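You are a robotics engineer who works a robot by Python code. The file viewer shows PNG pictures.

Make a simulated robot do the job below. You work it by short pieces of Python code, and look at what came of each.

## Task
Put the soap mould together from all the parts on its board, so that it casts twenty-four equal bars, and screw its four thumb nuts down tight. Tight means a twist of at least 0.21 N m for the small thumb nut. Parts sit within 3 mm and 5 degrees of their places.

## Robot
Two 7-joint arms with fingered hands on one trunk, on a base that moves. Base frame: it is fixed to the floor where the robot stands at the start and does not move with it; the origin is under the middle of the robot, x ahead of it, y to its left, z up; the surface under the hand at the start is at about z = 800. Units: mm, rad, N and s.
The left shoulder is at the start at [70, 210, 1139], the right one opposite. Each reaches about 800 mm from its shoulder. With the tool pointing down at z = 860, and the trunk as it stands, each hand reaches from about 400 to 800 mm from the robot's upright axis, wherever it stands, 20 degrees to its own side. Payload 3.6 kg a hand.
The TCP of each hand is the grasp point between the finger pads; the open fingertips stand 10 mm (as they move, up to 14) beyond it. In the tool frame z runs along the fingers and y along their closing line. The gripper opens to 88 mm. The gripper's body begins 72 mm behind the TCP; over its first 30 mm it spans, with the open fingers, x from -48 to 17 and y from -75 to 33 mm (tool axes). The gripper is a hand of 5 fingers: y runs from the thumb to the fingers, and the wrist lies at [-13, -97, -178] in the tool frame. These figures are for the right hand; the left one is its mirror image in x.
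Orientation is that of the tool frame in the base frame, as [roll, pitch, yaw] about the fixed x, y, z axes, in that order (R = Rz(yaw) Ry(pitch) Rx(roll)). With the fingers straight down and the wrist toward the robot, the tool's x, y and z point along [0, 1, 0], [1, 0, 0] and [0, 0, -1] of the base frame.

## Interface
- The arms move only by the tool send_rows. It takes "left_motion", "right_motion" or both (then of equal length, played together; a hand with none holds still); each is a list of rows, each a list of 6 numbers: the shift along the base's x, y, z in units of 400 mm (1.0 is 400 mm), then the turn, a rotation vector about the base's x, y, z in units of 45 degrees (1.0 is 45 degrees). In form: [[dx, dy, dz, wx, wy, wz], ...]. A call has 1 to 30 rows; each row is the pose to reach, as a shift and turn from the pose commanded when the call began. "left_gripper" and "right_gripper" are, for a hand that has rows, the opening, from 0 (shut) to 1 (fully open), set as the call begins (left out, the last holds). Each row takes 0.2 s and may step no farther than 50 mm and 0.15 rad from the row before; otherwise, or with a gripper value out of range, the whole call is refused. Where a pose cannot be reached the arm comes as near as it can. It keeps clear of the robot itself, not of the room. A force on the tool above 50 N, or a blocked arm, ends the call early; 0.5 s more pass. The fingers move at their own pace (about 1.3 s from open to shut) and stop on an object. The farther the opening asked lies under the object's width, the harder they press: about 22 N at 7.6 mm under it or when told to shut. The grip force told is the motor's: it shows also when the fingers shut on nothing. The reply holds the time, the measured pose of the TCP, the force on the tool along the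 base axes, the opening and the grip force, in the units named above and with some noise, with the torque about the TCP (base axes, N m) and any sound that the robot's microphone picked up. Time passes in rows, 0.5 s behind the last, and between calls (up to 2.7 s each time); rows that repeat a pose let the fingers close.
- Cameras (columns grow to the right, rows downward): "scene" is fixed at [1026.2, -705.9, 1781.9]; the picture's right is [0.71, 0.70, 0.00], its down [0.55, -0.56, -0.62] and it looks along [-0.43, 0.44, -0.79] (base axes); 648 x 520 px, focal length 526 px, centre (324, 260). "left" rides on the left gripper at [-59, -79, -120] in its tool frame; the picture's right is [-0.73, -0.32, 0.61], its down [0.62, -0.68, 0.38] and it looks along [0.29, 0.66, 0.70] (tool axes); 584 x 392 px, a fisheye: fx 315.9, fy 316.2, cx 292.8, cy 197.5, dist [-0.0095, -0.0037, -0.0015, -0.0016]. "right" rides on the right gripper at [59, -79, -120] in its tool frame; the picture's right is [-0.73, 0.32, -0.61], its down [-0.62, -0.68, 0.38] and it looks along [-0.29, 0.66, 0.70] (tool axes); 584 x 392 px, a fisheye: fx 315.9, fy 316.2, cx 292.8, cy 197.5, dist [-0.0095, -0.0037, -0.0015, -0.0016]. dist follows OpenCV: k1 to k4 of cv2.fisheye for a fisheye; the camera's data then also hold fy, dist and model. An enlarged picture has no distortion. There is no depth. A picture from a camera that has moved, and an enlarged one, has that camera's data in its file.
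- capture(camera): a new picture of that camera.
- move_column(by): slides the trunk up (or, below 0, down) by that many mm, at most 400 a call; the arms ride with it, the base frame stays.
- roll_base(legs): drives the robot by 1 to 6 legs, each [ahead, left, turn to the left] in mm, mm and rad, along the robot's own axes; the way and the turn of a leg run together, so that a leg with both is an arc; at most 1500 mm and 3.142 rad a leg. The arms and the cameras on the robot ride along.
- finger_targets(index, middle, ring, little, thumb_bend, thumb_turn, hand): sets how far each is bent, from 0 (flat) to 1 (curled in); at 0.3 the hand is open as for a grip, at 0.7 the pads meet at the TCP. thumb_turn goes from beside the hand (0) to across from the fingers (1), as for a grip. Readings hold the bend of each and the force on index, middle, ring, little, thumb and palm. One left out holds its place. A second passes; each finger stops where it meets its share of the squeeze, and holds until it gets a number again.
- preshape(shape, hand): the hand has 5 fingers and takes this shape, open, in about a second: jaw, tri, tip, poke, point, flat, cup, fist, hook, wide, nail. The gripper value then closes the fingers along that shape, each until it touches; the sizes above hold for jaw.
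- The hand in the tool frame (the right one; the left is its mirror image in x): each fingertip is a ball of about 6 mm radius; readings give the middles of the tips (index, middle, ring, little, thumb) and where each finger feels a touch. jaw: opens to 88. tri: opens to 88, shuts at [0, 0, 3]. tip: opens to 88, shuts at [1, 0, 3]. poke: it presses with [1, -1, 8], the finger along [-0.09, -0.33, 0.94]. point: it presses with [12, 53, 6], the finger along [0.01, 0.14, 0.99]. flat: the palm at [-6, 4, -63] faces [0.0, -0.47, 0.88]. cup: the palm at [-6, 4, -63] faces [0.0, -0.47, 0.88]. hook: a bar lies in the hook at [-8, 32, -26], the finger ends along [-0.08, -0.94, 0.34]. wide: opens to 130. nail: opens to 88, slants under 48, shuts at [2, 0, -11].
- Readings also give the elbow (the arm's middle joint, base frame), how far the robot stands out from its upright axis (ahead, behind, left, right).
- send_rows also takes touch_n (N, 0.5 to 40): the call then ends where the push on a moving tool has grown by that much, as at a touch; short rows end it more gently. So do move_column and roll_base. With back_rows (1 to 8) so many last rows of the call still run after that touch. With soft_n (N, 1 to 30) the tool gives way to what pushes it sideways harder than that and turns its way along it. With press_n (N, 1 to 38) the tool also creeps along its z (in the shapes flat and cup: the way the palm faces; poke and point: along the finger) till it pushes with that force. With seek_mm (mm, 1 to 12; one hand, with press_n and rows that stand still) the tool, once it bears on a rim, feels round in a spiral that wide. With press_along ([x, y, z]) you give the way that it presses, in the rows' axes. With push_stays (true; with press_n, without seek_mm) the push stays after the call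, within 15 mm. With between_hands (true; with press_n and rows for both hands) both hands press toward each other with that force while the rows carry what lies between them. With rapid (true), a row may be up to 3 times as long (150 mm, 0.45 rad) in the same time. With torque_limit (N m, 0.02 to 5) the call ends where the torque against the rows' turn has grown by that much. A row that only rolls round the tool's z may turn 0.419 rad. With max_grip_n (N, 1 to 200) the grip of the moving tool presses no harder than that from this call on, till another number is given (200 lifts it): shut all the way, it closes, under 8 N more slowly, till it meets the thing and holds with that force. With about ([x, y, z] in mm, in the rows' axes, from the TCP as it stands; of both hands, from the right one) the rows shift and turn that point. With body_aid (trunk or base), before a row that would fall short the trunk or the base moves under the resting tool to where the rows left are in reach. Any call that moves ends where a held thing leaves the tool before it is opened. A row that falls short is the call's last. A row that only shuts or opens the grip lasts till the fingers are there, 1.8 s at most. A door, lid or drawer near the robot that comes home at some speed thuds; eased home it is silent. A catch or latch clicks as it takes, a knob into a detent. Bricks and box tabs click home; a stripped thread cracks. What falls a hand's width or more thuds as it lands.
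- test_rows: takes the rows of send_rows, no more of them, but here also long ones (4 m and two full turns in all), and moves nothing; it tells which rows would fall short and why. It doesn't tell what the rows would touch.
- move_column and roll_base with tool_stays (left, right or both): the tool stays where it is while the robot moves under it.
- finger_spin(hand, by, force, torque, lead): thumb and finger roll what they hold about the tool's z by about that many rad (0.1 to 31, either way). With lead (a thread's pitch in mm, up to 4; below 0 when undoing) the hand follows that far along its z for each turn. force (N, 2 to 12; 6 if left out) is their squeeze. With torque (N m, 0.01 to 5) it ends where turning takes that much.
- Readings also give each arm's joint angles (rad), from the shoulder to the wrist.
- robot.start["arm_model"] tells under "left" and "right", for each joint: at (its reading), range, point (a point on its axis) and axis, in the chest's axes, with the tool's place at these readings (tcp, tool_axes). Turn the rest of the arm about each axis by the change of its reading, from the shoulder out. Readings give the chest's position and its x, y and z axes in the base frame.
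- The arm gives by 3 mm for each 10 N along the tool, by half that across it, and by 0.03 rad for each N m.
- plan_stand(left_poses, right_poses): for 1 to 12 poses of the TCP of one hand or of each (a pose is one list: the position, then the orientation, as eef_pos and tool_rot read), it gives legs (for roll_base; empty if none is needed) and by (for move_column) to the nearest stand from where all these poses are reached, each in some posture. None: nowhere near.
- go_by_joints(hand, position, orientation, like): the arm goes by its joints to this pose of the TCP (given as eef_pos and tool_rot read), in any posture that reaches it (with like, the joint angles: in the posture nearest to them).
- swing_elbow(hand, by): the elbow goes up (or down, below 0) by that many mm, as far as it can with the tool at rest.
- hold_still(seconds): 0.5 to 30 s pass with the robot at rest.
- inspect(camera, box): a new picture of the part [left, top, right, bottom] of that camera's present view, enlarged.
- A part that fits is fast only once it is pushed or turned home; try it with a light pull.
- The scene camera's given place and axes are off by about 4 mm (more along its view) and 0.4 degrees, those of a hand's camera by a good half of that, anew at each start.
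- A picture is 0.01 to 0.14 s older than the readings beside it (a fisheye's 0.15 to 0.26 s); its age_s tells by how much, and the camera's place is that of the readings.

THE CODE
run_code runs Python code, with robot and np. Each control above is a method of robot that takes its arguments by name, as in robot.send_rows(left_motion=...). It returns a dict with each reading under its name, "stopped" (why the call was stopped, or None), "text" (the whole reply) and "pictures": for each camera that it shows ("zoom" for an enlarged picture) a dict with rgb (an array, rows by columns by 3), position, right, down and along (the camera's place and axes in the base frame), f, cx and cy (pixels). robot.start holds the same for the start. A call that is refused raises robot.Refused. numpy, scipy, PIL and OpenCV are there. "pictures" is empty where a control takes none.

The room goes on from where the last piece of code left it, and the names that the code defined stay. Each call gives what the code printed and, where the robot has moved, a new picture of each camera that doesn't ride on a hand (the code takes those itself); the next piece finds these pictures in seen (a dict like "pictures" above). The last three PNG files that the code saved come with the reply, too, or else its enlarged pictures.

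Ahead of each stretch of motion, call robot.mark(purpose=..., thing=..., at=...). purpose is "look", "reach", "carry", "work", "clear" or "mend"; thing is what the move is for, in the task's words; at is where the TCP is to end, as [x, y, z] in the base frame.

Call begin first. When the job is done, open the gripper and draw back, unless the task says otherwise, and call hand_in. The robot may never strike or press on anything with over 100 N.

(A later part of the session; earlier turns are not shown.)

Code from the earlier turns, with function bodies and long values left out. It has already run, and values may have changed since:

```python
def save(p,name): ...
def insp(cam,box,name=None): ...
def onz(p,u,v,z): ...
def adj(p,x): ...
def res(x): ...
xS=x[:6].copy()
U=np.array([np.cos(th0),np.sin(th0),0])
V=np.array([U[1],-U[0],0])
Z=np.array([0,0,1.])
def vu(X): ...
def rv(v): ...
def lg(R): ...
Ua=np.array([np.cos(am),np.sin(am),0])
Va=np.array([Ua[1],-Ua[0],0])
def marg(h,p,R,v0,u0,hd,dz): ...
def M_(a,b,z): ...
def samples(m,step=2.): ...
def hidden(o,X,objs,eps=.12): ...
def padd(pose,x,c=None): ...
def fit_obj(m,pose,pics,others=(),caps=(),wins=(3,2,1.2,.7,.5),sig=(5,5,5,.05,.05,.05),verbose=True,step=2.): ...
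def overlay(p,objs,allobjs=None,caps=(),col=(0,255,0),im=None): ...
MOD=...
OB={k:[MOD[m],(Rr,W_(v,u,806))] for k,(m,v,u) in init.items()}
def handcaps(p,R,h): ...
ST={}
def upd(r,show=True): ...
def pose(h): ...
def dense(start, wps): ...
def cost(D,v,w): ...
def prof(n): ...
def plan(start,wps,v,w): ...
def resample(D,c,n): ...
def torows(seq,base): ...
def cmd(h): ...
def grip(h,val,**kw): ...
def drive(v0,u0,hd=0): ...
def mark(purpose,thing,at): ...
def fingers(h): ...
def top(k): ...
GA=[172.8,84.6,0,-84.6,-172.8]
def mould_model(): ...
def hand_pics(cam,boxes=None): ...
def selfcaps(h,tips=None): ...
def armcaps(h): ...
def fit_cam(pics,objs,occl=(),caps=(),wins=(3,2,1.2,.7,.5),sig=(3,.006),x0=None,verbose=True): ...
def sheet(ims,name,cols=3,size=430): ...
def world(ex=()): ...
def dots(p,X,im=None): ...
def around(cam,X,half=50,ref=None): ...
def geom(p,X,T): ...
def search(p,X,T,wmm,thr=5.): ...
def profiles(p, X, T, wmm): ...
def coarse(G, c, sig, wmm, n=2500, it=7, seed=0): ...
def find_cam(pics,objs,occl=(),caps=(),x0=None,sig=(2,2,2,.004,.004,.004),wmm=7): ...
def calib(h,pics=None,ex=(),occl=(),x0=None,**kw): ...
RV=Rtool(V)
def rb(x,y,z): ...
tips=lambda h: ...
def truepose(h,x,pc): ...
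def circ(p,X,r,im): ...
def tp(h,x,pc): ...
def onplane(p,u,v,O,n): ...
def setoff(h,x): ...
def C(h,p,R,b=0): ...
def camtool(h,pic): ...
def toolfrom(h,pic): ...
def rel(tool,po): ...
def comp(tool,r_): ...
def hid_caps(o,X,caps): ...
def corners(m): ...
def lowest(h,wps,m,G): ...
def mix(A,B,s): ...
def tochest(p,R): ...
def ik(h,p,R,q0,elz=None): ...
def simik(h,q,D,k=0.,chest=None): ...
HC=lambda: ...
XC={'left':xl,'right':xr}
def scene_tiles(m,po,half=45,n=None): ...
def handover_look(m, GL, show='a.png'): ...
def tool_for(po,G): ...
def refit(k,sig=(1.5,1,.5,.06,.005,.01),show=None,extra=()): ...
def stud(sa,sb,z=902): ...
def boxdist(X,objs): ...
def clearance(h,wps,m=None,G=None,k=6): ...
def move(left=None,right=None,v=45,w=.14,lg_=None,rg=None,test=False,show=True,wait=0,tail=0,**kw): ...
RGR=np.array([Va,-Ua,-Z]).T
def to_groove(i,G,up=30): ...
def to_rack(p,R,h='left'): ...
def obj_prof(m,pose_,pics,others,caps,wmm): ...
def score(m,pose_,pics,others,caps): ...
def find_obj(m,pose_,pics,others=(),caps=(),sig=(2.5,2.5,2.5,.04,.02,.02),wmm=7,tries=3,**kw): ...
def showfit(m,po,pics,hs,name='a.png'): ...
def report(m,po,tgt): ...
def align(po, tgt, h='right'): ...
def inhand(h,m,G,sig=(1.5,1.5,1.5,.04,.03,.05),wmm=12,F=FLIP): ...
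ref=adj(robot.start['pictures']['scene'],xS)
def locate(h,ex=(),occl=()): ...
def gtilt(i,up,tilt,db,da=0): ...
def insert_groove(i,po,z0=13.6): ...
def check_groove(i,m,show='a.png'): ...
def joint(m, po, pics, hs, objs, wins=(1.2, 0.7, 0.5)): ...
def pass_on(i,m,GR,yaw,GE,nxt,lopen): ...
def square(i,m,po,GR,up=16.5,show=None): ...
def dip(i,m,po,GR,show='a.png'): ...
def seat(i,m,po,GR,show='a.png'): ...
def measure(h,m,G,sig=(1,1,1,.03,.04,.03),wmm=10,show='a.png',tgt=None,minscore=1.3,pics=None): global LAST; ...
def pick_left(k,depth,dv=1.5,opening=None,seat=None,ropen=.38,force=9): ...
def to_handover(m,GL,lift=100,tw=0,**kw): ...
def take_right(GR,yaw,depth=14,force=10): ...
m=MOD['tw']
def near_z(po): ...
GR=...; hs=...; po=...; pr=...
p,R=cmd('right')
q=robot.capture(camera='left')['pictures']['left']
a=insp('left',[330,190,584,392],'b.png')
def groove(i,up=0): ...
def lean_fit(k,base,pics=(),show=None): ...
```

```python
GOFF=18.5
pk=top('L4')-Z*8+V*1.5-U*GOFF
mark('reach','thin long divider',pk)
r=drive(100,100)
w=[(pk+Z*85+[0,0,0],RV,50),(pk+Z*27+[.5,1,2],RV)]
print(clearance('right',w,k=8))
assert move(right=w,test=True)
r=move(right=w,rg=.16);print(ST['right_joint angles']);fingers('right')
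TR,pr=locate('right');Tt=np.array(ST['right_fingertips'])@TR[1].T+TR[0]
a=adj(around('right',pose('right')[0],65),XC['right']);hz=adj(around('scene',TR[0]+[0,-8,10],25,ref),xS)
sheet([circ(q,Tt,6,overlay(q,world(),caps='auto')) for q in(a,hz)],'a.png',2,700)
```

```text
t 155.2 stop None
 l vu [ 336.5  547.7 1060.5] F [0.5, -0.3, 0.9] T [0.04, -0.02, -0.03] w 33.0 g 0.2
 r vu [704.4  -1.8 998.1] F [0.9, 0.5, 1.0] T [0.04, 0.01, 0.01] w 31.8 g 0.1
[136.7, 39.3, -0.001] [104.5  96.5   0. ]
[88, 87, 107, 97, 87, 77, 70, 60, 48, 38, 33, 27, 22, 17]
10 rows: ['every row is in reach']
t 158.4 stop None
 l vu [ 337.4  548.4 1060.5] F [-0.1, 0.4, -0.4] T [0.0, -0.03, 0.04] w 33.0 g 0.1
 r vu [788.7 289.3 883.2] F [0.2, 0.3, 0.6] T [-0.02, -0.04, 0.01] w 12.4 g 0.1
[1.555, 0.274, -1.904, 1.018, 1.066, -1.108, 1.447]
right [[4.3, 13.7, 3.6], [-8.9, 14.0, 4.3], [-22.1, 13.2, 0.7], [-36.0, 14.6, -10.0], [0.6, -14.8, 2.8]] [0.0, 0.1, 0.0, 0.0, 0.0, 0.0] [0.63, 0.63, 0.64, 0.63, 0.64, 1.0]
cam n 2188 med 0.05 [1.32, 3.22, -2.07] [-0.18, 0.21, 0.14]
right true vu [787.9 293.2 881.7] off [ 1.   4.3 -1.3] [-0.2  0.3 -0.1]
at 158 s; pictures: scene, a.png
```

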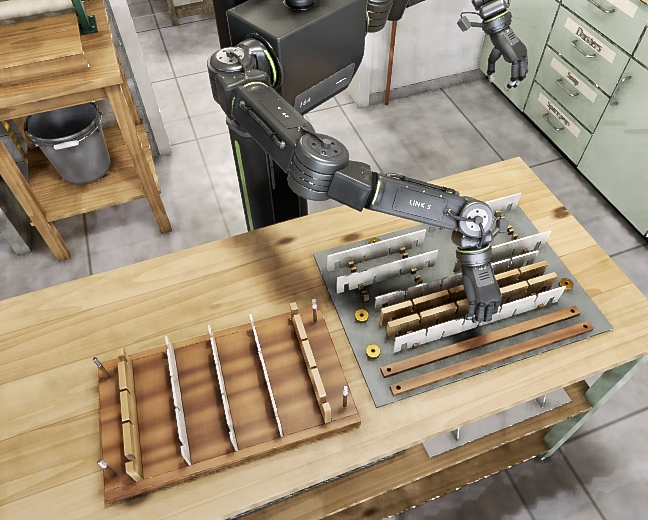

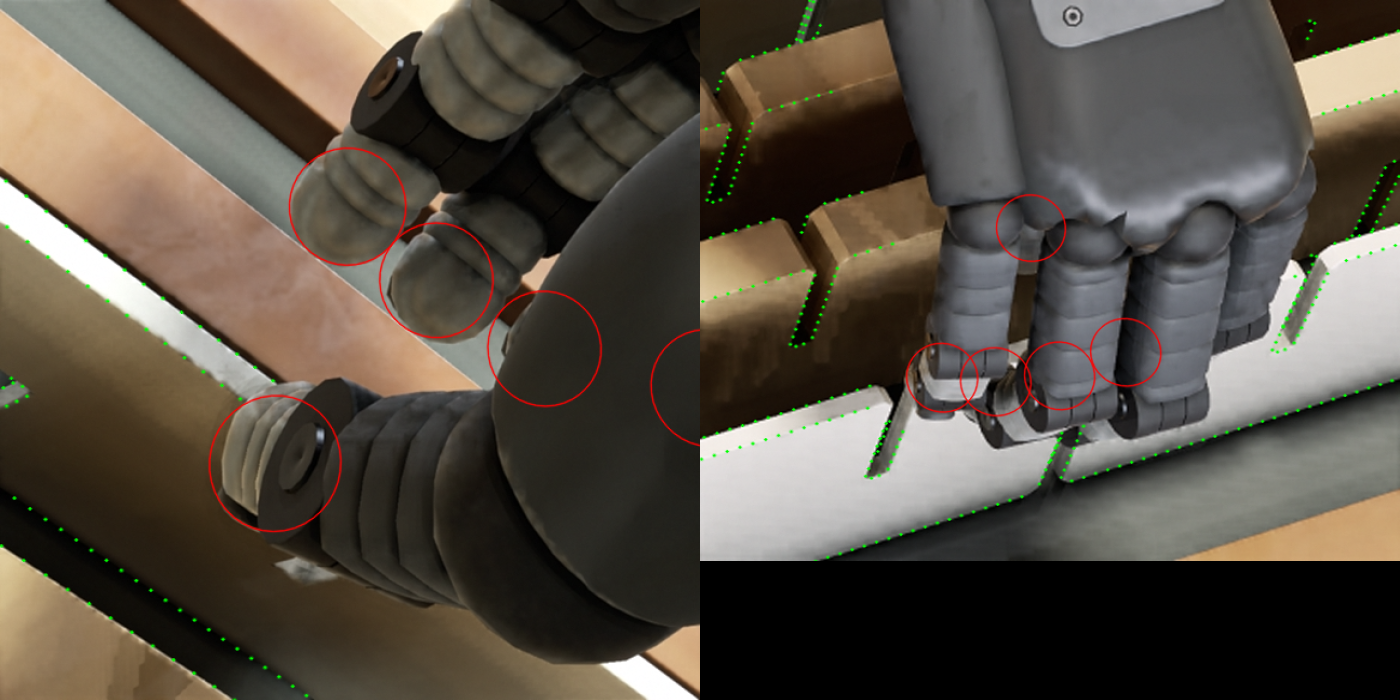

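```python
UP=np.diag([1,-1,-1.])
def pick_right(k,depth,dv,du,force,Rg=None):
    Rg=RV if Rg is None else Rg
    pk=top(k)-Z*depth+V*dv+U*du
    r=move(right=[C('right',pk+Z*17,Rg,6),C('right',pk,Rg)],v=9,show=False);print(ST['right_force'],ST['right_finger forces'])
    grip('right',0,max_grip_n=force);fingers('right')
    TR,pr=locate('right',ex=[k],occl=[tuple(OB[k])]);refit(k,extra=pr);G=rel(TR,OB[k][1]);print(G[1],np.degrees(lg(G[0]@UP)));return G
GR=pick_right('L4',8,2.2,-GOFF,10);m=MOD['lp']
assert ST['right_finger forces'][4]>5
RL=rv(-np.radians(.23)*Ua)@np.array([Ua,-Va,Z]).T
def longpose(b,up=0,da=0): return RL,M_(0.1+da,b,822.3+b*.004+up)
p,R=cmd('right');R1=rv([0,0,np.radians(6)])@R
mark('carry','thin long divider into the far narrow slots',tool_for(longpose(31.1),GR)[0])
held=OB.pop('L4')
r=move(right=[(p+Z*13,R,4),(p+Z*38,R1,8),(p+Z*105,R1)],v=20);fingers('right')
GE=(rv(np.radians([0,-2,8]))@GR[0],rv(np.radians([0,-2,8]))@GR[1])
TR,po,GR,pr,hs=measure('right',m,GE,sig=(2,2,2,.05,.05,.05),wmm=22)
```

```text
[0.2, 0.5, 0.4] [0.1, 0.0, 0.0, 0.0, 0.0, 0.0]
t 161.4 stop None
 l vu [ 337.4  548.5 1060.4] F [0.3, -0.5, 0.1] T [0.01, 0.0, 0.0] w 33.0 g 0.0
 r vu [790.5 283.7 856.8] F [0.1, 0.2, 0.6] T [-0.04, 0.04, 0.08] w 0.3 g 10.3
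right [[5.4, 3.8, 3.2], [-8.3, 5.5, 1.9], [-23.2, 4.0, 1.5], [-36.3, 2.7, -10.6], [0.0, -7.6, 2.7]] [4.0, 1.4, 2.6, 1.0, 9.3, 0.0] [0.7, 0.71, 0.7, 0.72, 0.69, 1.0]
cam n 1153 med 0.05 [-0.13, 3.23, -1.7] [-0.23, 0.21, 0.22]
right true vu [789.7 286.6 854.6] off [ 0.5  3.2 -0.7] [-0.2  0.3  0.5]
scores [2.49, 2.49] fit n 2048 med 0.05 d [0.0, 0.0, -0.0] [0.0, 0.0, 0.0]
L4 foot [787.1 306.1 805.9] top [789.  306.1 861.9] rot [ 0.8  1.7 -0.1]
[19.6 -2.4 48.7] [1.9 0.  0.6]
t 163.7 stop None
 l vu [ 337.5  548.4 1060.4] F [-0.5, -0.2, 0.4] T [0.01, 0.01, -0.02] w 33.0 g 0.2
 r vu [791.7 283.7 960.5] F [-0.4, 0.1, -1.0] T [-0.02, -0.02, 0.03] w 0.2 g 10.2
right [[6.2, 6.2, 4.5], [-8.3, 5.5, 1.9], [-23.4, 2.3, 0.4], [-35.5, 2.5, -11.2], [1.1, -6.7, 1.7]] [6.1, 1.0, 1.7, 0.0, 8.7, 0.0] [0.69, 0.71, 0.71, 0.72, 0.7, 1.0]
cam n 2135 med 0.05 [0.34, 2.62, -2.5] [-0.13, 0.11, 0.2]
scores [2.03, 2.03] fit n 1673 med 0.06 d [-0.0, -0.01, 0.0] [0.0, -0.0, -0.0]
scores [1.25, 1.25] fit n 1014 med 0.04 d [0.02, 0.03, -0.0] [-0.0, 0.0, -0.0]
scores [2.03, 2.03] fit n 1675 med 0.06 d [-0.01, -0.03, 0.01] [0.0, -0.01, -0.0]
scores [2.03, 2.03] fit n 1675 med 0.06 d [-0.0, -0.01, 0.0] [0.0, -0.0, -0.0]
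scores [2.03, 2.03] fit n 1675 med 0.06 d [-0.0, -0.01, 0.0] [0.0, -0.0, -0.0]
scores [2.03, 2.03] fit n 1674 med 0.06 d [-0.0, -0.01, 0.0] [0.0, -0.0, -0.0]
scores [1.9, 2.03, 2.03] fit n 1675 med 0.06 d [-0.0, -0.01, 0.0] [0.0, -0.0, -0.0]
scores [1.02, 2.03, 2.03] fit n 1674 med 0.06 d [-0.0, -0.01, 0.0] [0.0, -0.0, -0.0]
scores [2.03, 2.03] fit n 1675 med 0.06 d [-0.0, -0.01, 0.0] [0.0, -0.0, -0.0]
joint [ 0.1  0.5 -0.1] [ 0.   0.1 -0.1] score 2.87 1.19 | tool vu [790.5 287.5 959.2] off [ 1.7  3.6 -1. ] | in hand [16.3 -0.8 49. ] [ 4.4 -3.8  9.2]
Traceback (most recent call last):
  File "code71", line 18, in <module>
    TR,po,GR,pr,hs=measure('right',m,GE,sig=(2,2,2,.05,.05,.05),wmm=22)
                   ~~~~~~~^^^^^^^^^^^^^^^^^^^^^^^^^^^^^^^^^^^^^^^^^^^^^
RuntimeError: poor fit
at 164 s; pictures: scene, a.png
```

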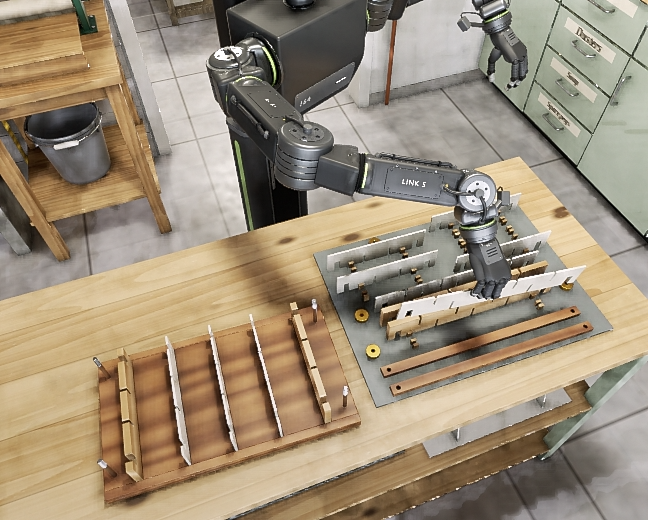

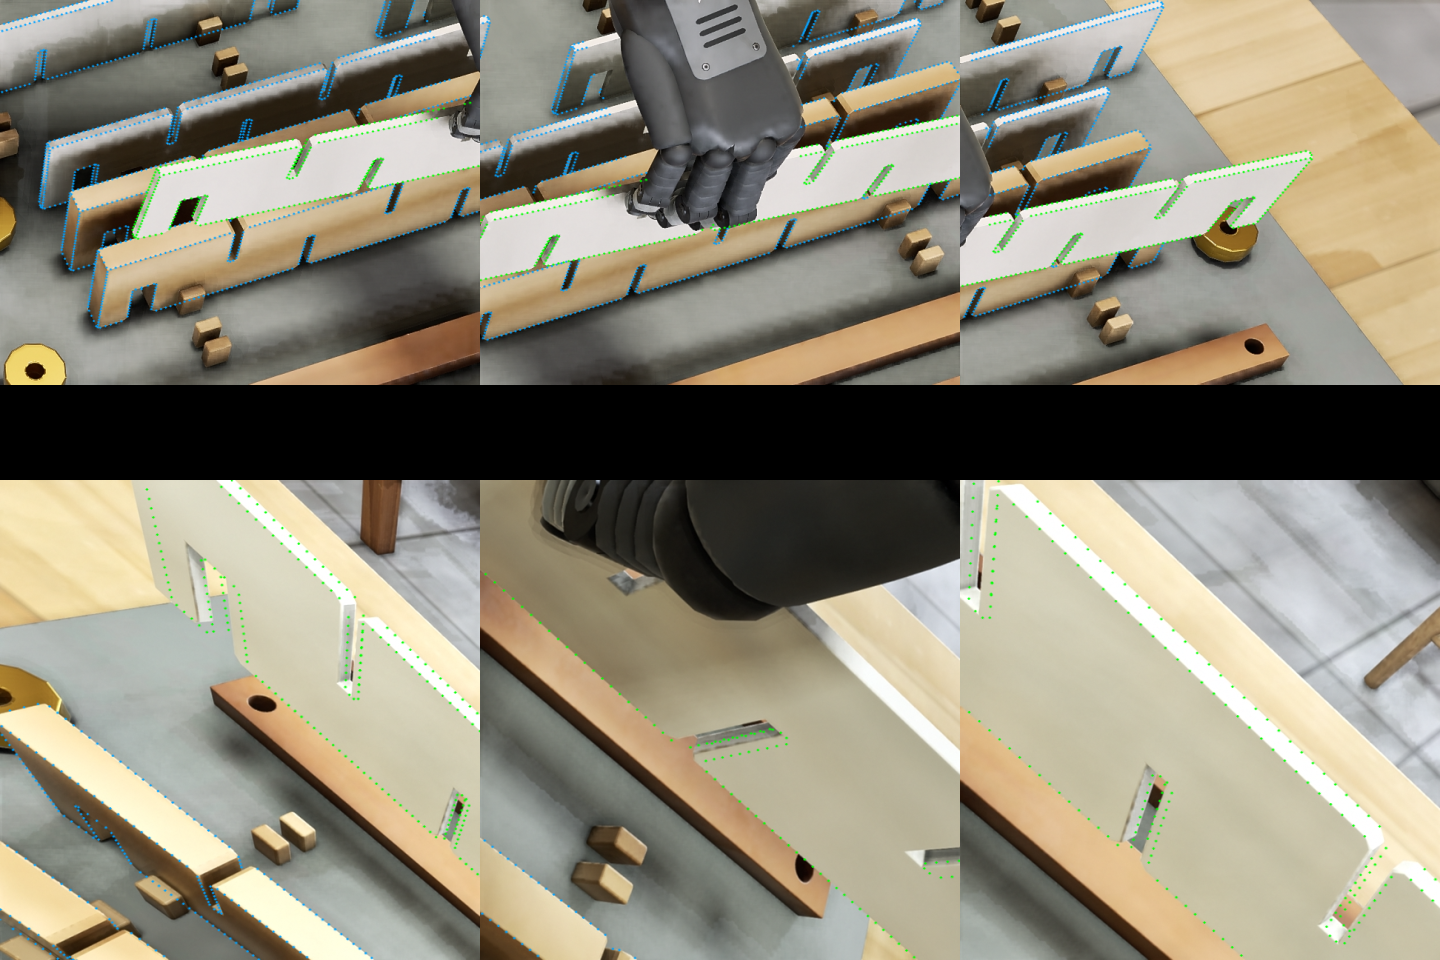

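```python
TR,po,GR,pr,hs=LAST
def to_long(b,G,up=70):
    t=tool_for(longpose(b,up),G);p,R=cmd('right');t=(t[0]-[-.5,-.5,-2],t[1])
    mid=np.r_[(p[:2]*.6+t[0][:2]*.4),992];return [(mid,mix(R,t[1],.6),120),(t[0]+Z*35+Ua*45,t[1],50),t]
w=to_long(31.1,GR);print(clearance('right',w,m,GR,8))
assert move(right=w,test=True)
r=move(right=w,tail=1);print(ST['right_joint angles']);fingers('right')
TR,po,GR,pr,hs=measure('right',m,GR,sig=(2,2,2,.04,.03,.04),wmm=16,tgt=longpose(31.1))
```

```text
[52, 55, 58, 62, 65, 69, 63, 63, 61, 59, 57, 56, 55, 54, 52, 48, 42, 33, 30, 26, 23, 19]
15 rows: ['every row is in reach']
t 168.1 stop None
 l vu [ 337.3  546.9 1059.1] F [-0.4, 0.5, -0.6] T [0.0, 0.05, 0.04] w 33.0 g 0.1
 r vu [ 799.3 -252.1  944. ] F [-0.3, 0.5, -0.9] T [-0.04, -0.01, -0.04] w 0.2 g 10.5
[1.681, 1.655, -1.805, 1.436, 1.532, -0.714, 0.15]
right [[4.2, 5.7, 3.9], [-8.6, 4.4, 1.9], [-23.5, 0.9, 0.5], [-35.5, 2.5, -11.2], [-0.8, -5.5, 1.9]] [6.3, 1.0, 1.6, 0.0, 9.0, 0.0] [0.69, 0.7, 0.72, 0.72, 0.7, 1.0]
cam n 1629 med 0.09 [0.87, -1.83, -3.32] [0.1, -0.17, 0.1]
scores [2.2, 2.2] fit n 1525 med 0.09 d [-0.0, 0.0, -0.0] [0.0, 0.01, 0.0]
scores [1.3, 1.3] fit n 834 med 0.10 d [-0.0, 0.0, -0.0] [0.0, 0.01, 0.0]
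scores [2.2, 2.2] fit n 1525 med 0.09 d [-0.0, 0.0, -0.0] [0.0, 0.01, 0.0]
scores [2.2, 2.2] fit n 1525 med 0.09 d [-0.0, 0.0, -0.0] [0.0, 0.01, 0.0]
scores [1.73, 2.2, 2.2] fit n 1525 med 0.09 d [-0.0, 0.0, -0.0] [0.0, 0.01, 0.0]
scores [2.2, 2.2] fit n 1525 med 0.09 d [-0.0, 0.0, -0.0] [0.0, 0.01, 0.0]
scores [2.2, 2.2] fit n 1525 med 0.09 d [-0.0, 0.0, -0.01] [0.0, 0.01, 0.0]
scores [1.35, 2.2, 2.2] fit n 1525 med 0.09 d [-0.0, 0.0, -0.0] [0.0, 0.01, 0.0]
scores [2.2, 2.2] fit n 1525 med 0.09 d [-0.0, 0.0, -0.01] [0.0, 0.01, 0.0]
joint [-0.1  0.1 -0. ] [-0.1  0.1 -0.2] score 3.20 1.19 | tool vu [ 799.1 -253.5  940.4] off [-0.8 -1.2 -3.6] | in hand [14.4 -1.1 49.6] [ 5.  -7.2 11.4]
lower corners off (a,b,z): [-0.05, -6.12, 80.96] [-1.01, 8.65, 57.89] rot [0.36, -3.39, -2.19]
Traceback (most recent call last):
  File "code72", line 9, in <module>
    TR,po,GR,pr,hs=measure('right',m,GR,sig=(2,2,2,.04,.03,.04),wmm=16,tgt=longpose(31.1))
                   ~~~~~~~^^^^^^^^^^^^^^^^^^^^^^^^^^^^^^^^^^^^^^^^^^^^^^^^^^^^^^^^^^^^^^^^
RuntimeError: poor fit
at 168 s; pictures: scene, a.png
```

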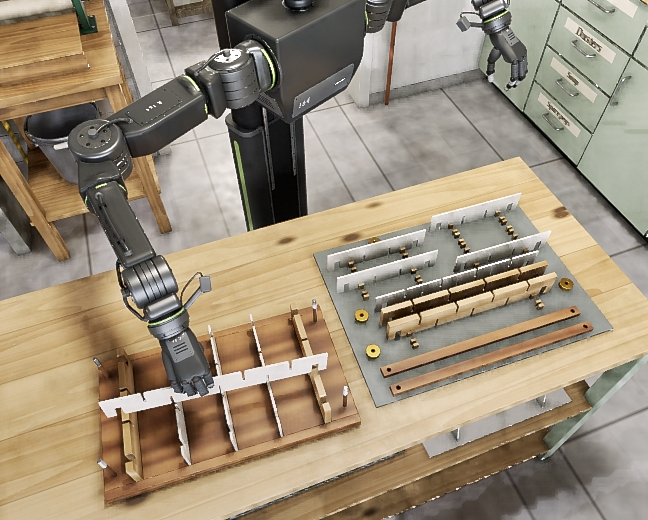

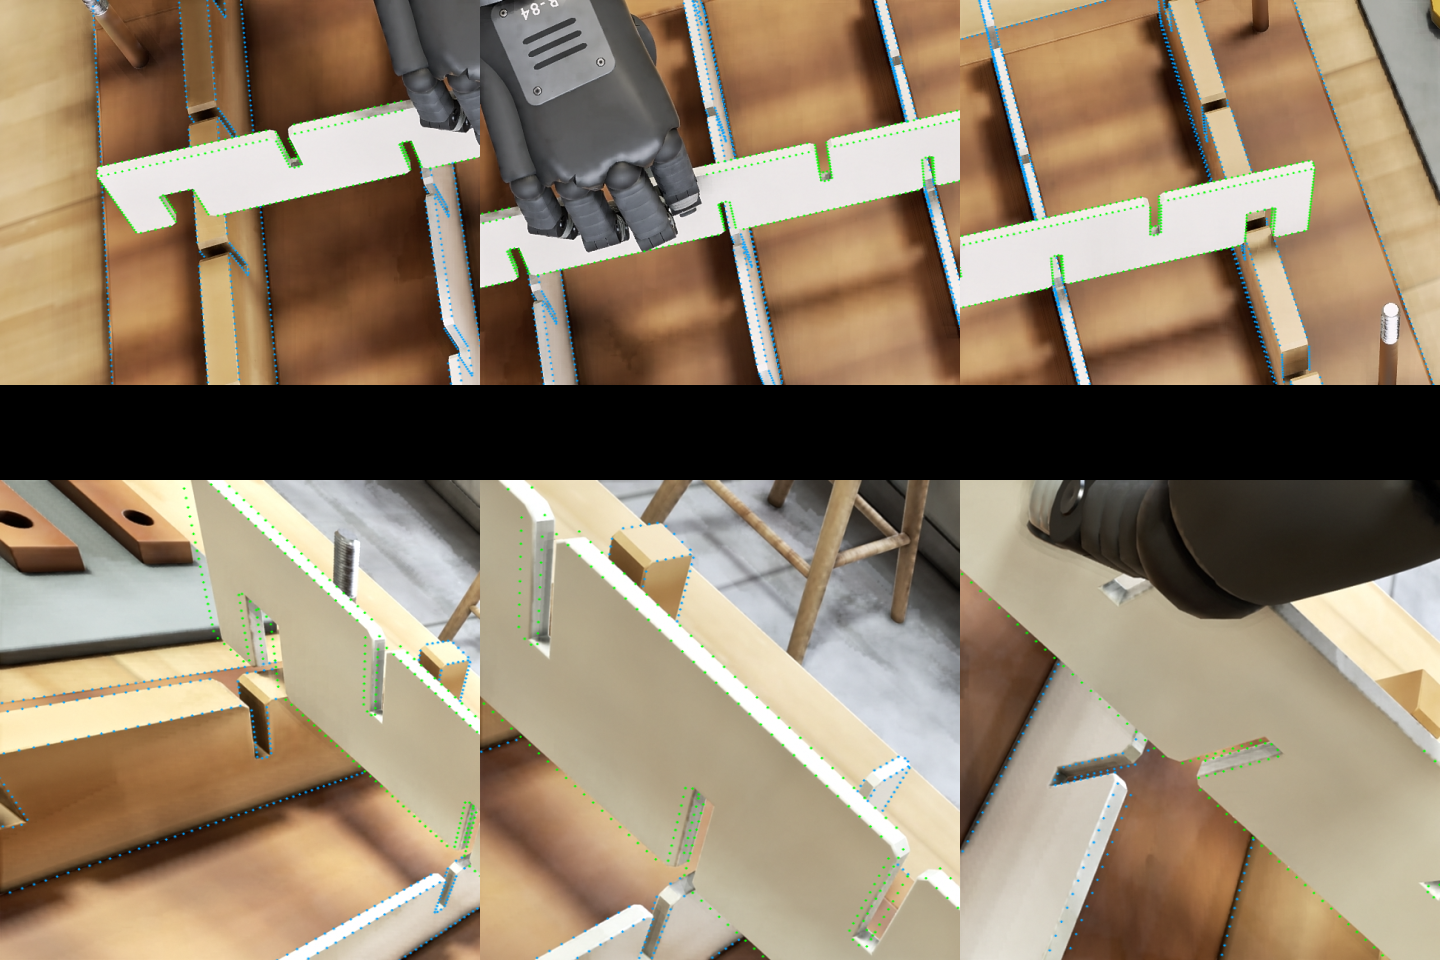

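```python
TR,po,GR,pr,hs=LAST
r=move(right=[align(po,longpose(31.1,65))],v=8,w=.04,tail=1,max_grip_n=7);fingers('right')
TR,po,GR,pr,hs=measure('right',m,GR,sig=(2,2,2,.03,.03,.03),wmm=14,tgt=longpose(31.1),minscore=1.0)
```

```text
t 169.3 stop None
 l vu [ 337.4  546.8 1059.2] F [0.4, -0.1, -0.1] T [-0.01, 0.0, 0.0] w 33.0 g 0.1
 r vu [ 796.2 -255.6  936.6] F [-0.3, 0.3, 0.3] T [0.0, -0.03, -0.01] w 0.2 g 6.7
right [[4.9, 4.9, 3.1], [-8.7, 5.2, 3.0], [-23.5, 2.7, 0.0], [-35.5, 2.5, -11.2], [-0.1, -7.3, 3.8]] [4.6, 0.6, 1.2, 0.1, 6.5, 0.1] [0.7, 0.7, 0.71, 0.72, 0.7, 1.0]
cam n 1573 med 0.07 [0.51, 0.44, -1.98] [-0.26, -0.13, -0.03]
scores [2.58, 2.58] fit n 1785 med 0.10 d [0.0, 0.0, 0.0] [-0.0, -0.0, -0.0]
joint [-0.4  0.  -0.2] [-0.  -0.  -0.1] score 3.09 2.08 | tool vu [ 797.8 -255.3  936. ] off [ 1.6 -0.5 -0.6] | in hand [14.4 -1.1 49.9] [ 3.  -6.   6.8]
lower corners off (a,b,z): [0.98, 14.65, 62.58] [-0.22, -15.24, 68.95] rot [-2.18, 1.02, 4.38]
at 169 s; pictures: scene, a.png
```

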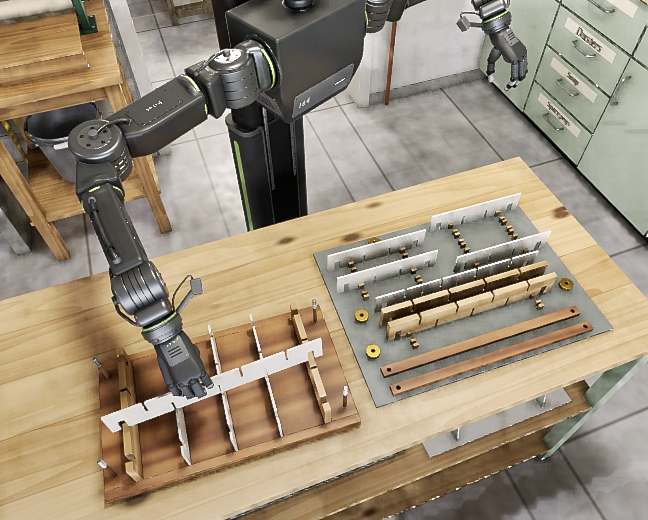

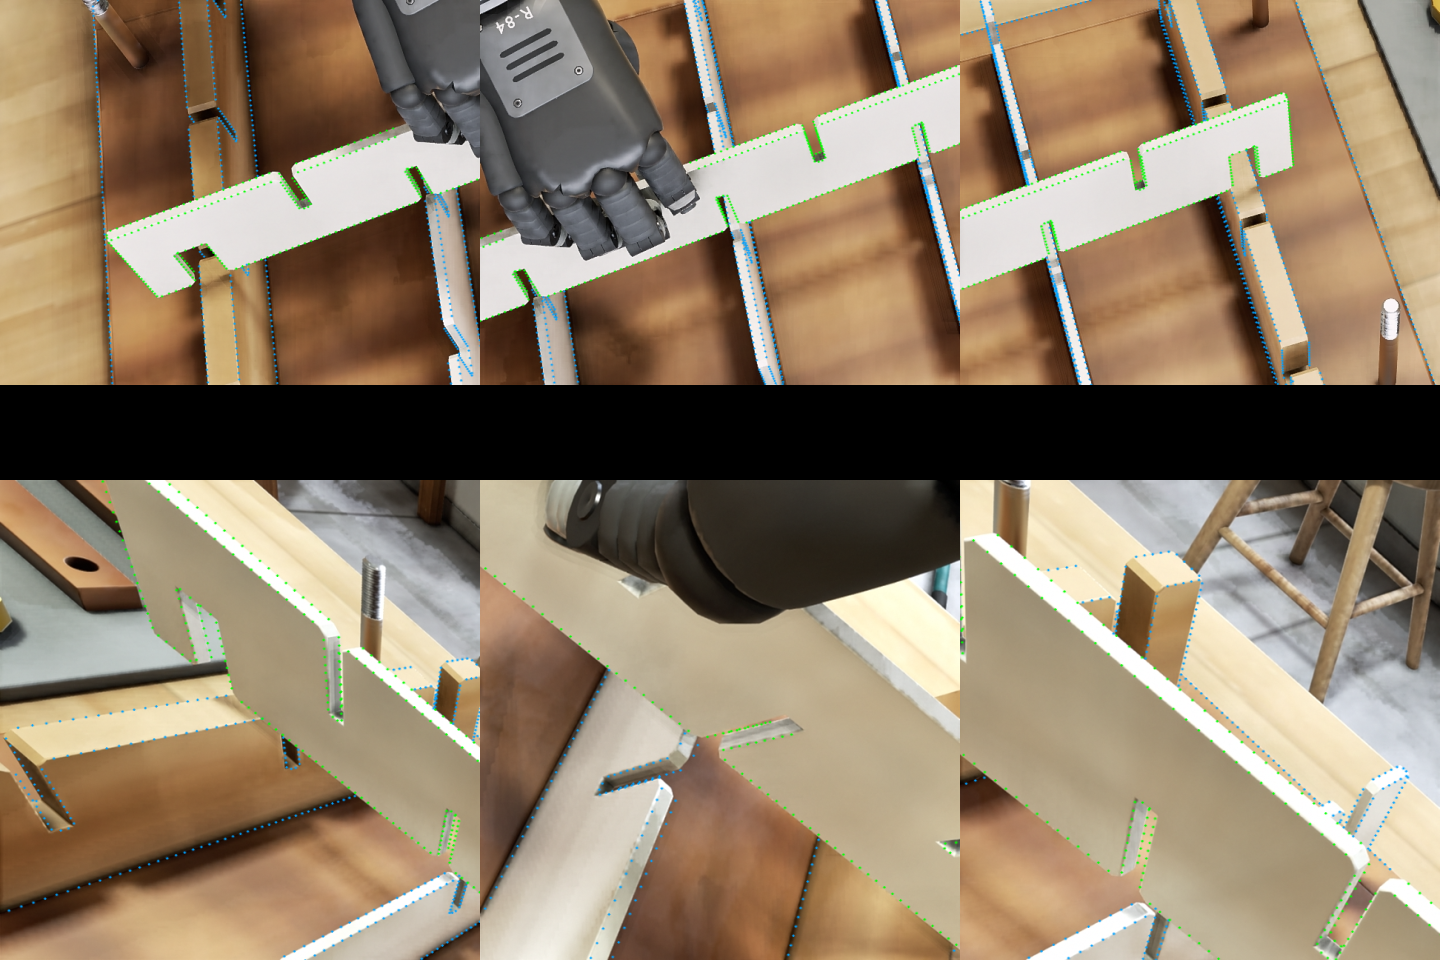

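```python
r=move(right=[align(po,longpose(31.1,63))],v=8,w=.04,tail=1);fingers('right')
TR,po,GR,pr,hs=measure('right',m,GR,sig=(2,2,2,.03,.03,.04),wmm=16,tgt=longpose(31.1),minscore=1.0)
```

```text
t 170.7 stop None
 l vu [ 337.4  546.8 1059.1] F [0.0, -0.7, -0.4] T [-0.04, -0.02, -0.01] w 33.0 g 0.1
 r vu [ 798.7 -253.9  934.2] F [0.0, -0.4, -1.4] T [-0.02, -0.05, -0.01] w 0.5 g 7.5
right [[4.9, 6.0, 3.7], [-8.7, 5.2, 3.0], [-23.5, 2.7, 0.0], [-35.5, 2.5, -11.2], [-0.2, -6.9, 2.9]] [4.1, 0.9, 1.1, 0.0, 6.0, 0.0] [0.69, 0.7, 0.71, 0.72, 0.69, 1.0]
cam n 1731 med 0.09 [0.11, -0.9, -2.76] [0.02, -0.54, 0.43]
scores [2.43, 2.43] fit n 1764 med 0.09 d [-0.02, -0.0, -0.02] [0.02, 0.01, -0.0]
joint [-0.1  0.1  0. ] [-0.1  0.1 -0.1] score 3.12 1.74 | tool vu [ 798.5 -254.8  932. ] off [ 1.7 -0.4 -2.2] | in hand [14.2 -1.6 49.9] [ 4.6 -6.9  8.5]
lower corners off (a,b,z): [0.37, -4.09, 62.51] [0.29, 3.5, 60.43] rot [1.17, -0.29, -1.12]
at 171 s; pictures: scene, a.png
```

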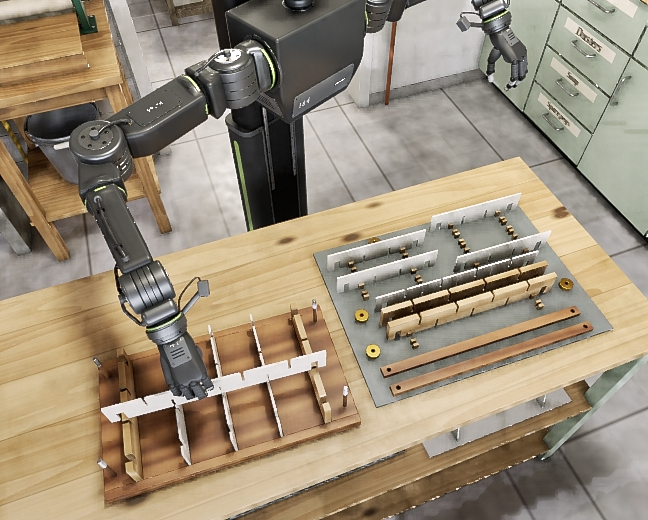

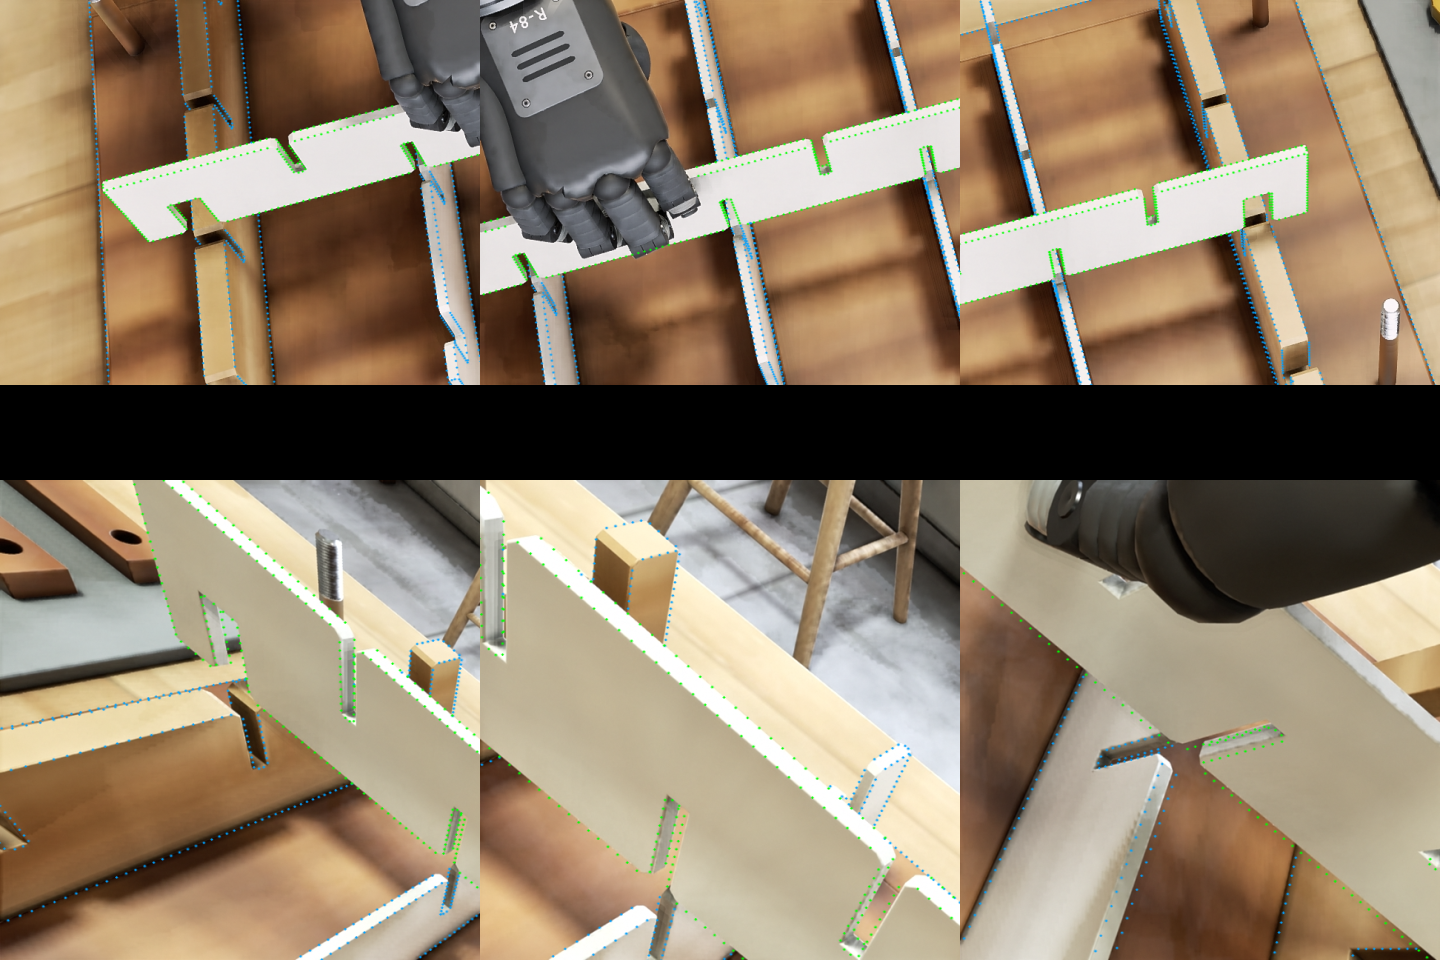

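```python
r=move(right=[align(po,longpose(31.1,60)),align(po,longpose(31.1,58.5)),align(po,longpose(31.1,33))],v=4,w=.015,touch_n=6,tail=1);fingers('right')
TR,po,GR,pr,hs=measure('right',m,GR,sig=(2,2,2,.03,.03,.03),wmm=14,tgt=longpose(31.1),minscore=1.0)
```

```text
t 173.3 stop None
 l vu [ 337.4  546.8 1059.1] F [0.9, 0.2, -0.2] T [0.0, -0.04, 0.01] w 33.0 g 0.0
 r vu [ 797.9 -255.   907.7] F [-0.2, -0.8, -0.8] T [-0.06, 0.02, 0.0] w 1.1 g 6.6
right [[5.1, 5.7, 3.0], [-8.7, 5.2, 3.0], [-23.5, 2.7, 0.0], [-35.5, 2.5, -11.2], [-0.2, -6.9, 2.9]] [4.4, 0.9, 0.9, 0.1, 6.1, 0.0] [0.7, 0.7, 0.71, 0.72, 0.69, 1.0]
cam n 1620 med 0.07 [-1.19, -1.41, -1.47] [0.06, -0.33, 0.11]
scores [2.59, 2.59] fit n 1643 med 0.09 d [0.0, 0.01, 0.0] [-0.0, -0.0, 0.0]
joint [-0.1  0.   0.1] [-0.1  0.1 -0.2] score 3.06 2.15 | tool vu [ 798.2 -255.2  904.7] off [ 0.2 -0.4 -3. ] | in hand [14.1 -1.1 50.2] [ 3.7 -7.   7.7]
lower corners off (a,b,z): [-0.02, 1.75, 35.1] [-0.04, -0.71, 32.79] rot [-0.56, -0.34, 0.36]
at 173 s; pictures: scene, a.png
```

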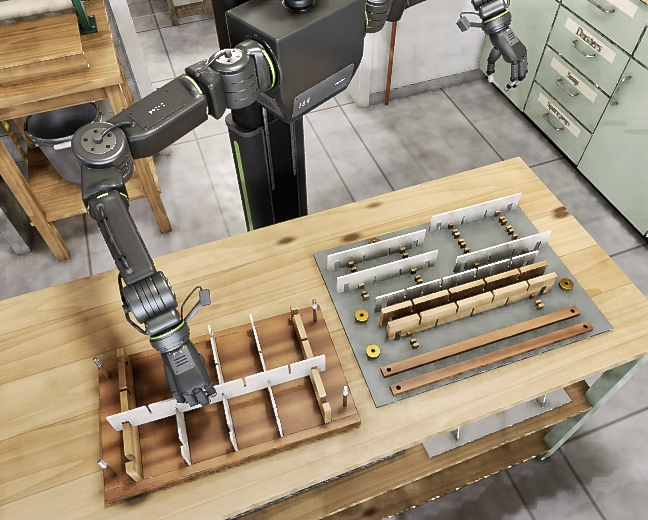

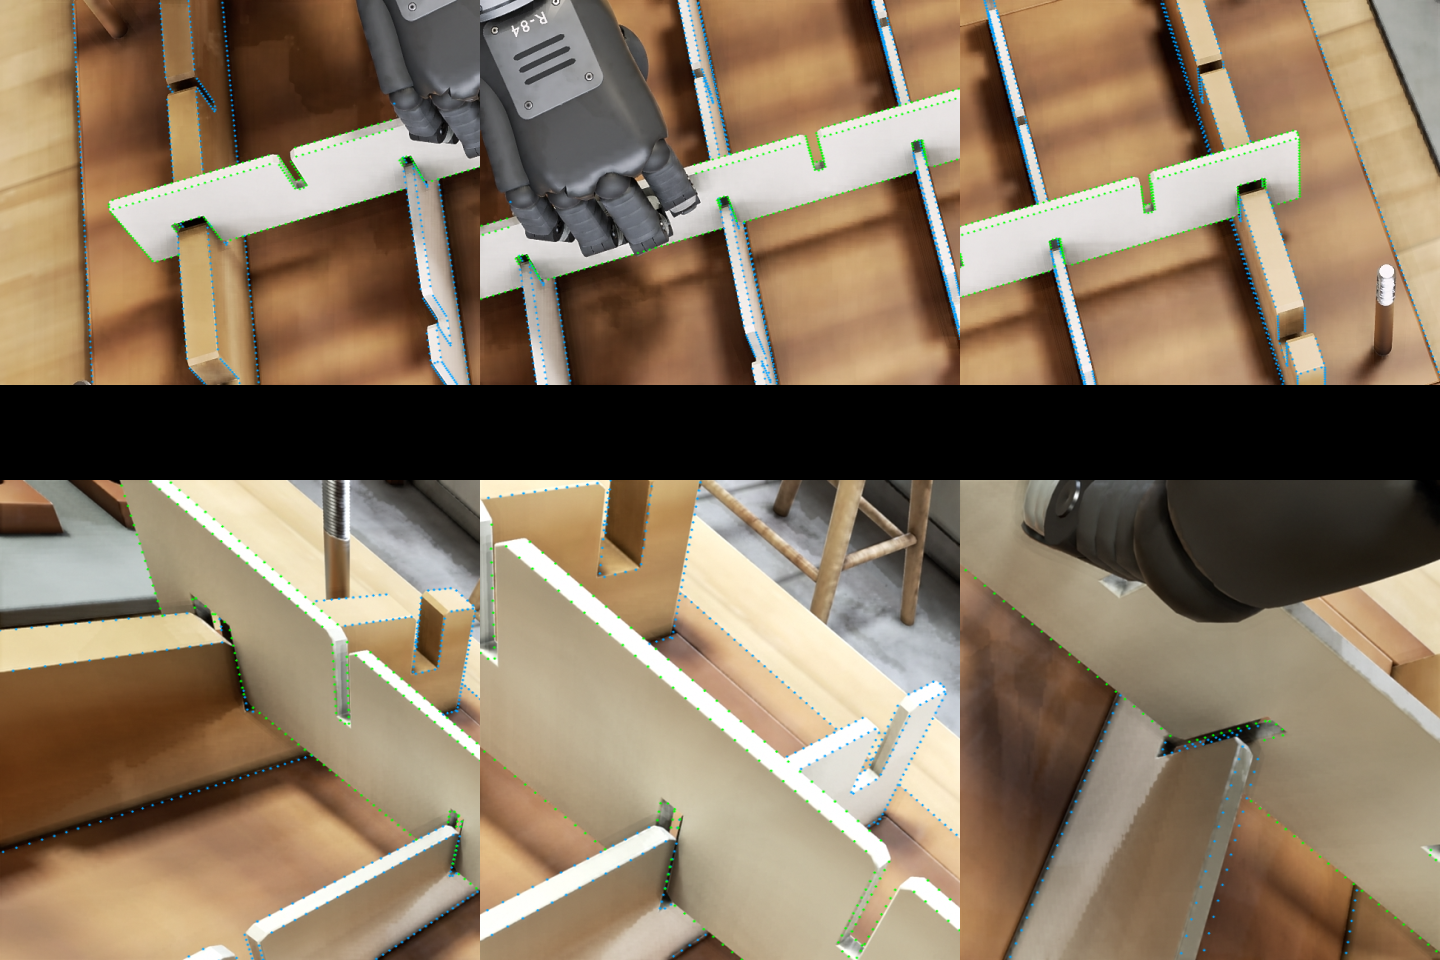

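```python
r=move(right=[align(po,longpose(31.1,31)),align(po,longpose(31.1,24)),align(po,longpose(31.1,-1.5))],v=4,w=.015,touch_n=7);fingers('right')
TR,po,GR,pr,hs=measure('right',m,GR,sig=(2,2,2,.03,.03,.03),wmm=14,tgt=longpose(31.1),minscore=1.0)
```

```text
t 175.9 stop None
 l vu [ 336.9  547.1 1059.1] F [0.1, -0.4, 0.0] T [-0.02, -0.01, -0.04] w 33.0 g 0.1
 r vu [ 796.9 -255.3  873.5] F [-0.4, -0.9, 2.6] T [0.01, -0.02, 0.01] w 1.1 g 6.4
right [[5.7, 6.3, 3.8], [-8.9, 5.4, 1.9], [-23.1, 2.0, -0.4], [-35.5, 2.5, -11.2], [-0.2, -6.9, 2.9]] [4.1, 1.6, 1.5, 0.0, 6.9, 0.0] [0.7, 0.71, 0.71, 0.72, 0.69, 1.0]
cam n 1256 med 0.09 [1.16, -1.25, -3.36] [0.18, -0.31, 0.15]
scores [2.5, 2.5] fit n 1495 med 0.05 d [0.0, 0.01, 0.0] [-0.0, 0.0, 0.0]
joint [-0.3  0.2  0.1] [-0.2  0.1 -0.3] score 2.89 2.12 | tool vu [ 798.2 -255.4  869.5] off [ 0.3 -0.4 -2.6] | in hand [14.1 -1.4 49.3] [ 3.4 -7.1  7.7]
lower corners off (a,b,z): [0.18, -0.44, -0.93] [0.18, 0.19, 0.74] rot [-0.51, 0.25, -0.09]
at 176 s; pictures: scene, a.png
```

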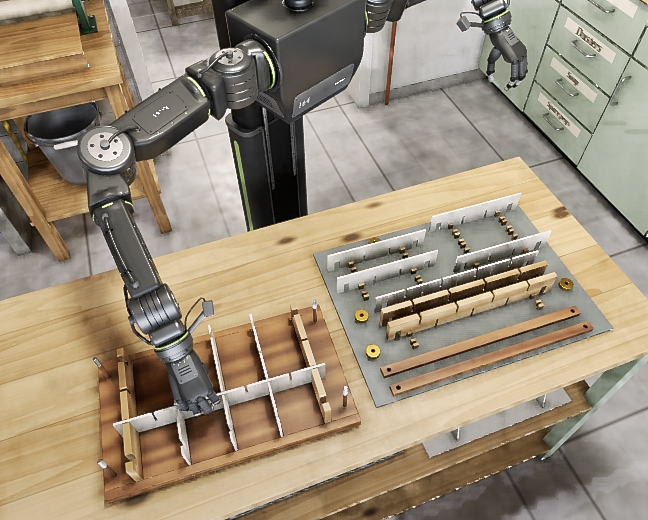

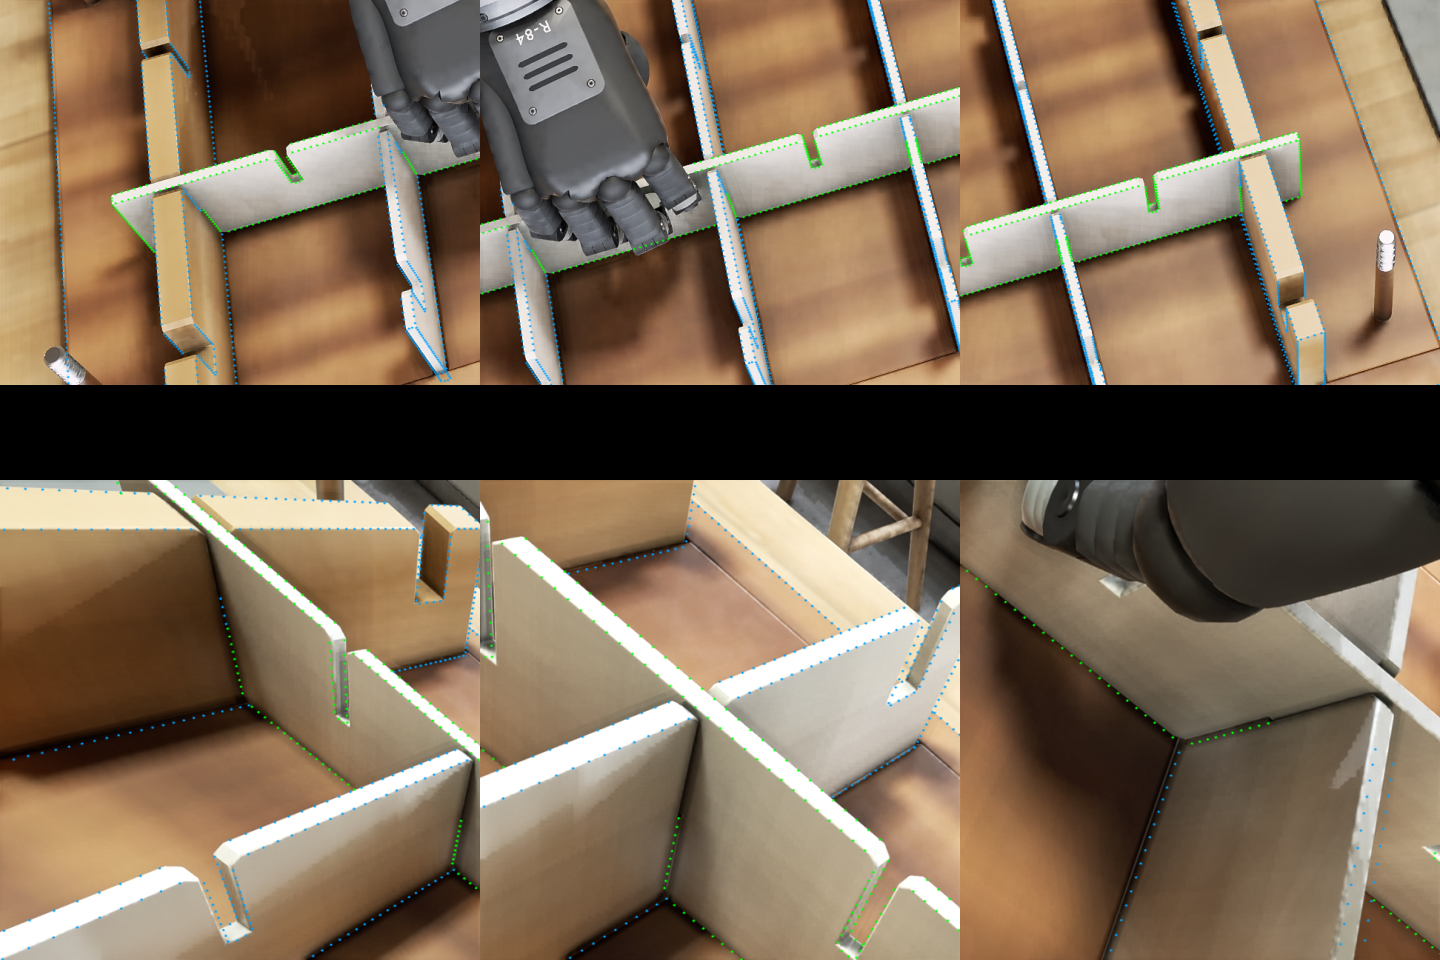

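```python
def longpose(b,up=0,da=0): return rv(np.radians(.12)*Va)@RL,M_(0.15+da,b,822.3+b*.004+up)
print(longpose(31.1)[0][:,0].round(4).tolist())
OB['M2']=[m,longpose(31.1)]
def back_to_rack(pk,ropen,Rg=None,off=(1,4,-1.3)):
    Rg=RV if Rg is None else Rg;p,R=cmd('right');h=pk-np.array(off)
    w=[(p+Z*75,R,45),(np.r_[(p[:2]*.25+h[:2]*.75),945],Rg,70),(h+Z*26,Rg)];print(clearance('right',w,k=10))
    assert move(right=w,test=True)
    r=move(right=w,rg=ropen,wait=2);print(ST['right_joint angles']);fingers('right');return locate('right')
pk=top('L3')-Z*6.5+V*2-U*17.5
mark('reach','long wall (thick long plate)',pk)
TR,pr=back_to_rack(pk,.225)
hs=lean_fit('M2',longpose(31.1));sheet([overlay(q,[tuple(OB['M2'])],world(),'auto') for q in hs],'a.png',3,520)
```

```text
[0.4679, 0.8838, 0.0021]
[2, 2, 7, 16, 24, 43, 55, 56, 56, 57, 70, 74, 68, 56, 42, 34, 26, 19]
16 rows: ['every row is in reach']
t 181.2 stop None
 l vu [ 336.7  546.9 1060.7] F [0.6, 0.0, 0.6] T [0.0, -0.02, -0.01] w 33.0 g 0.1
 r vu [755.4 284.4 882.4] F [0.5, 0.1, -0.5] T [0.0, 0.02, 0.01] w 18.4 g 0.0
[1.534, 0.354, -1.838, 1.234, 0.953, -1.208, 1.559]
right [[5.4, 16.1, 3.5], [-9.7, 16.2, 2.9], [-22.6, 16.5, 0.0], [-35.2, 17.8, -11.1], [-0.6, -16.5, 2.7]] [0.1, 0.0, 0.1, 0.0, 0.0, 0.1] [0.61, 0.61, 0.61, 0.61, 0.61, 1.0]
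cam n 2022 med 0.04 [1.23, 3.35, -1.69] [-0.05, 0.23, 0.18]
right true vu [754.5 287.8 880.4] off [-0.2  3.4 -2.4] [0.  0.1 0.3]
M2 lean 0.0 score 2.61
at 181 s; pictures: scene, a.png
```

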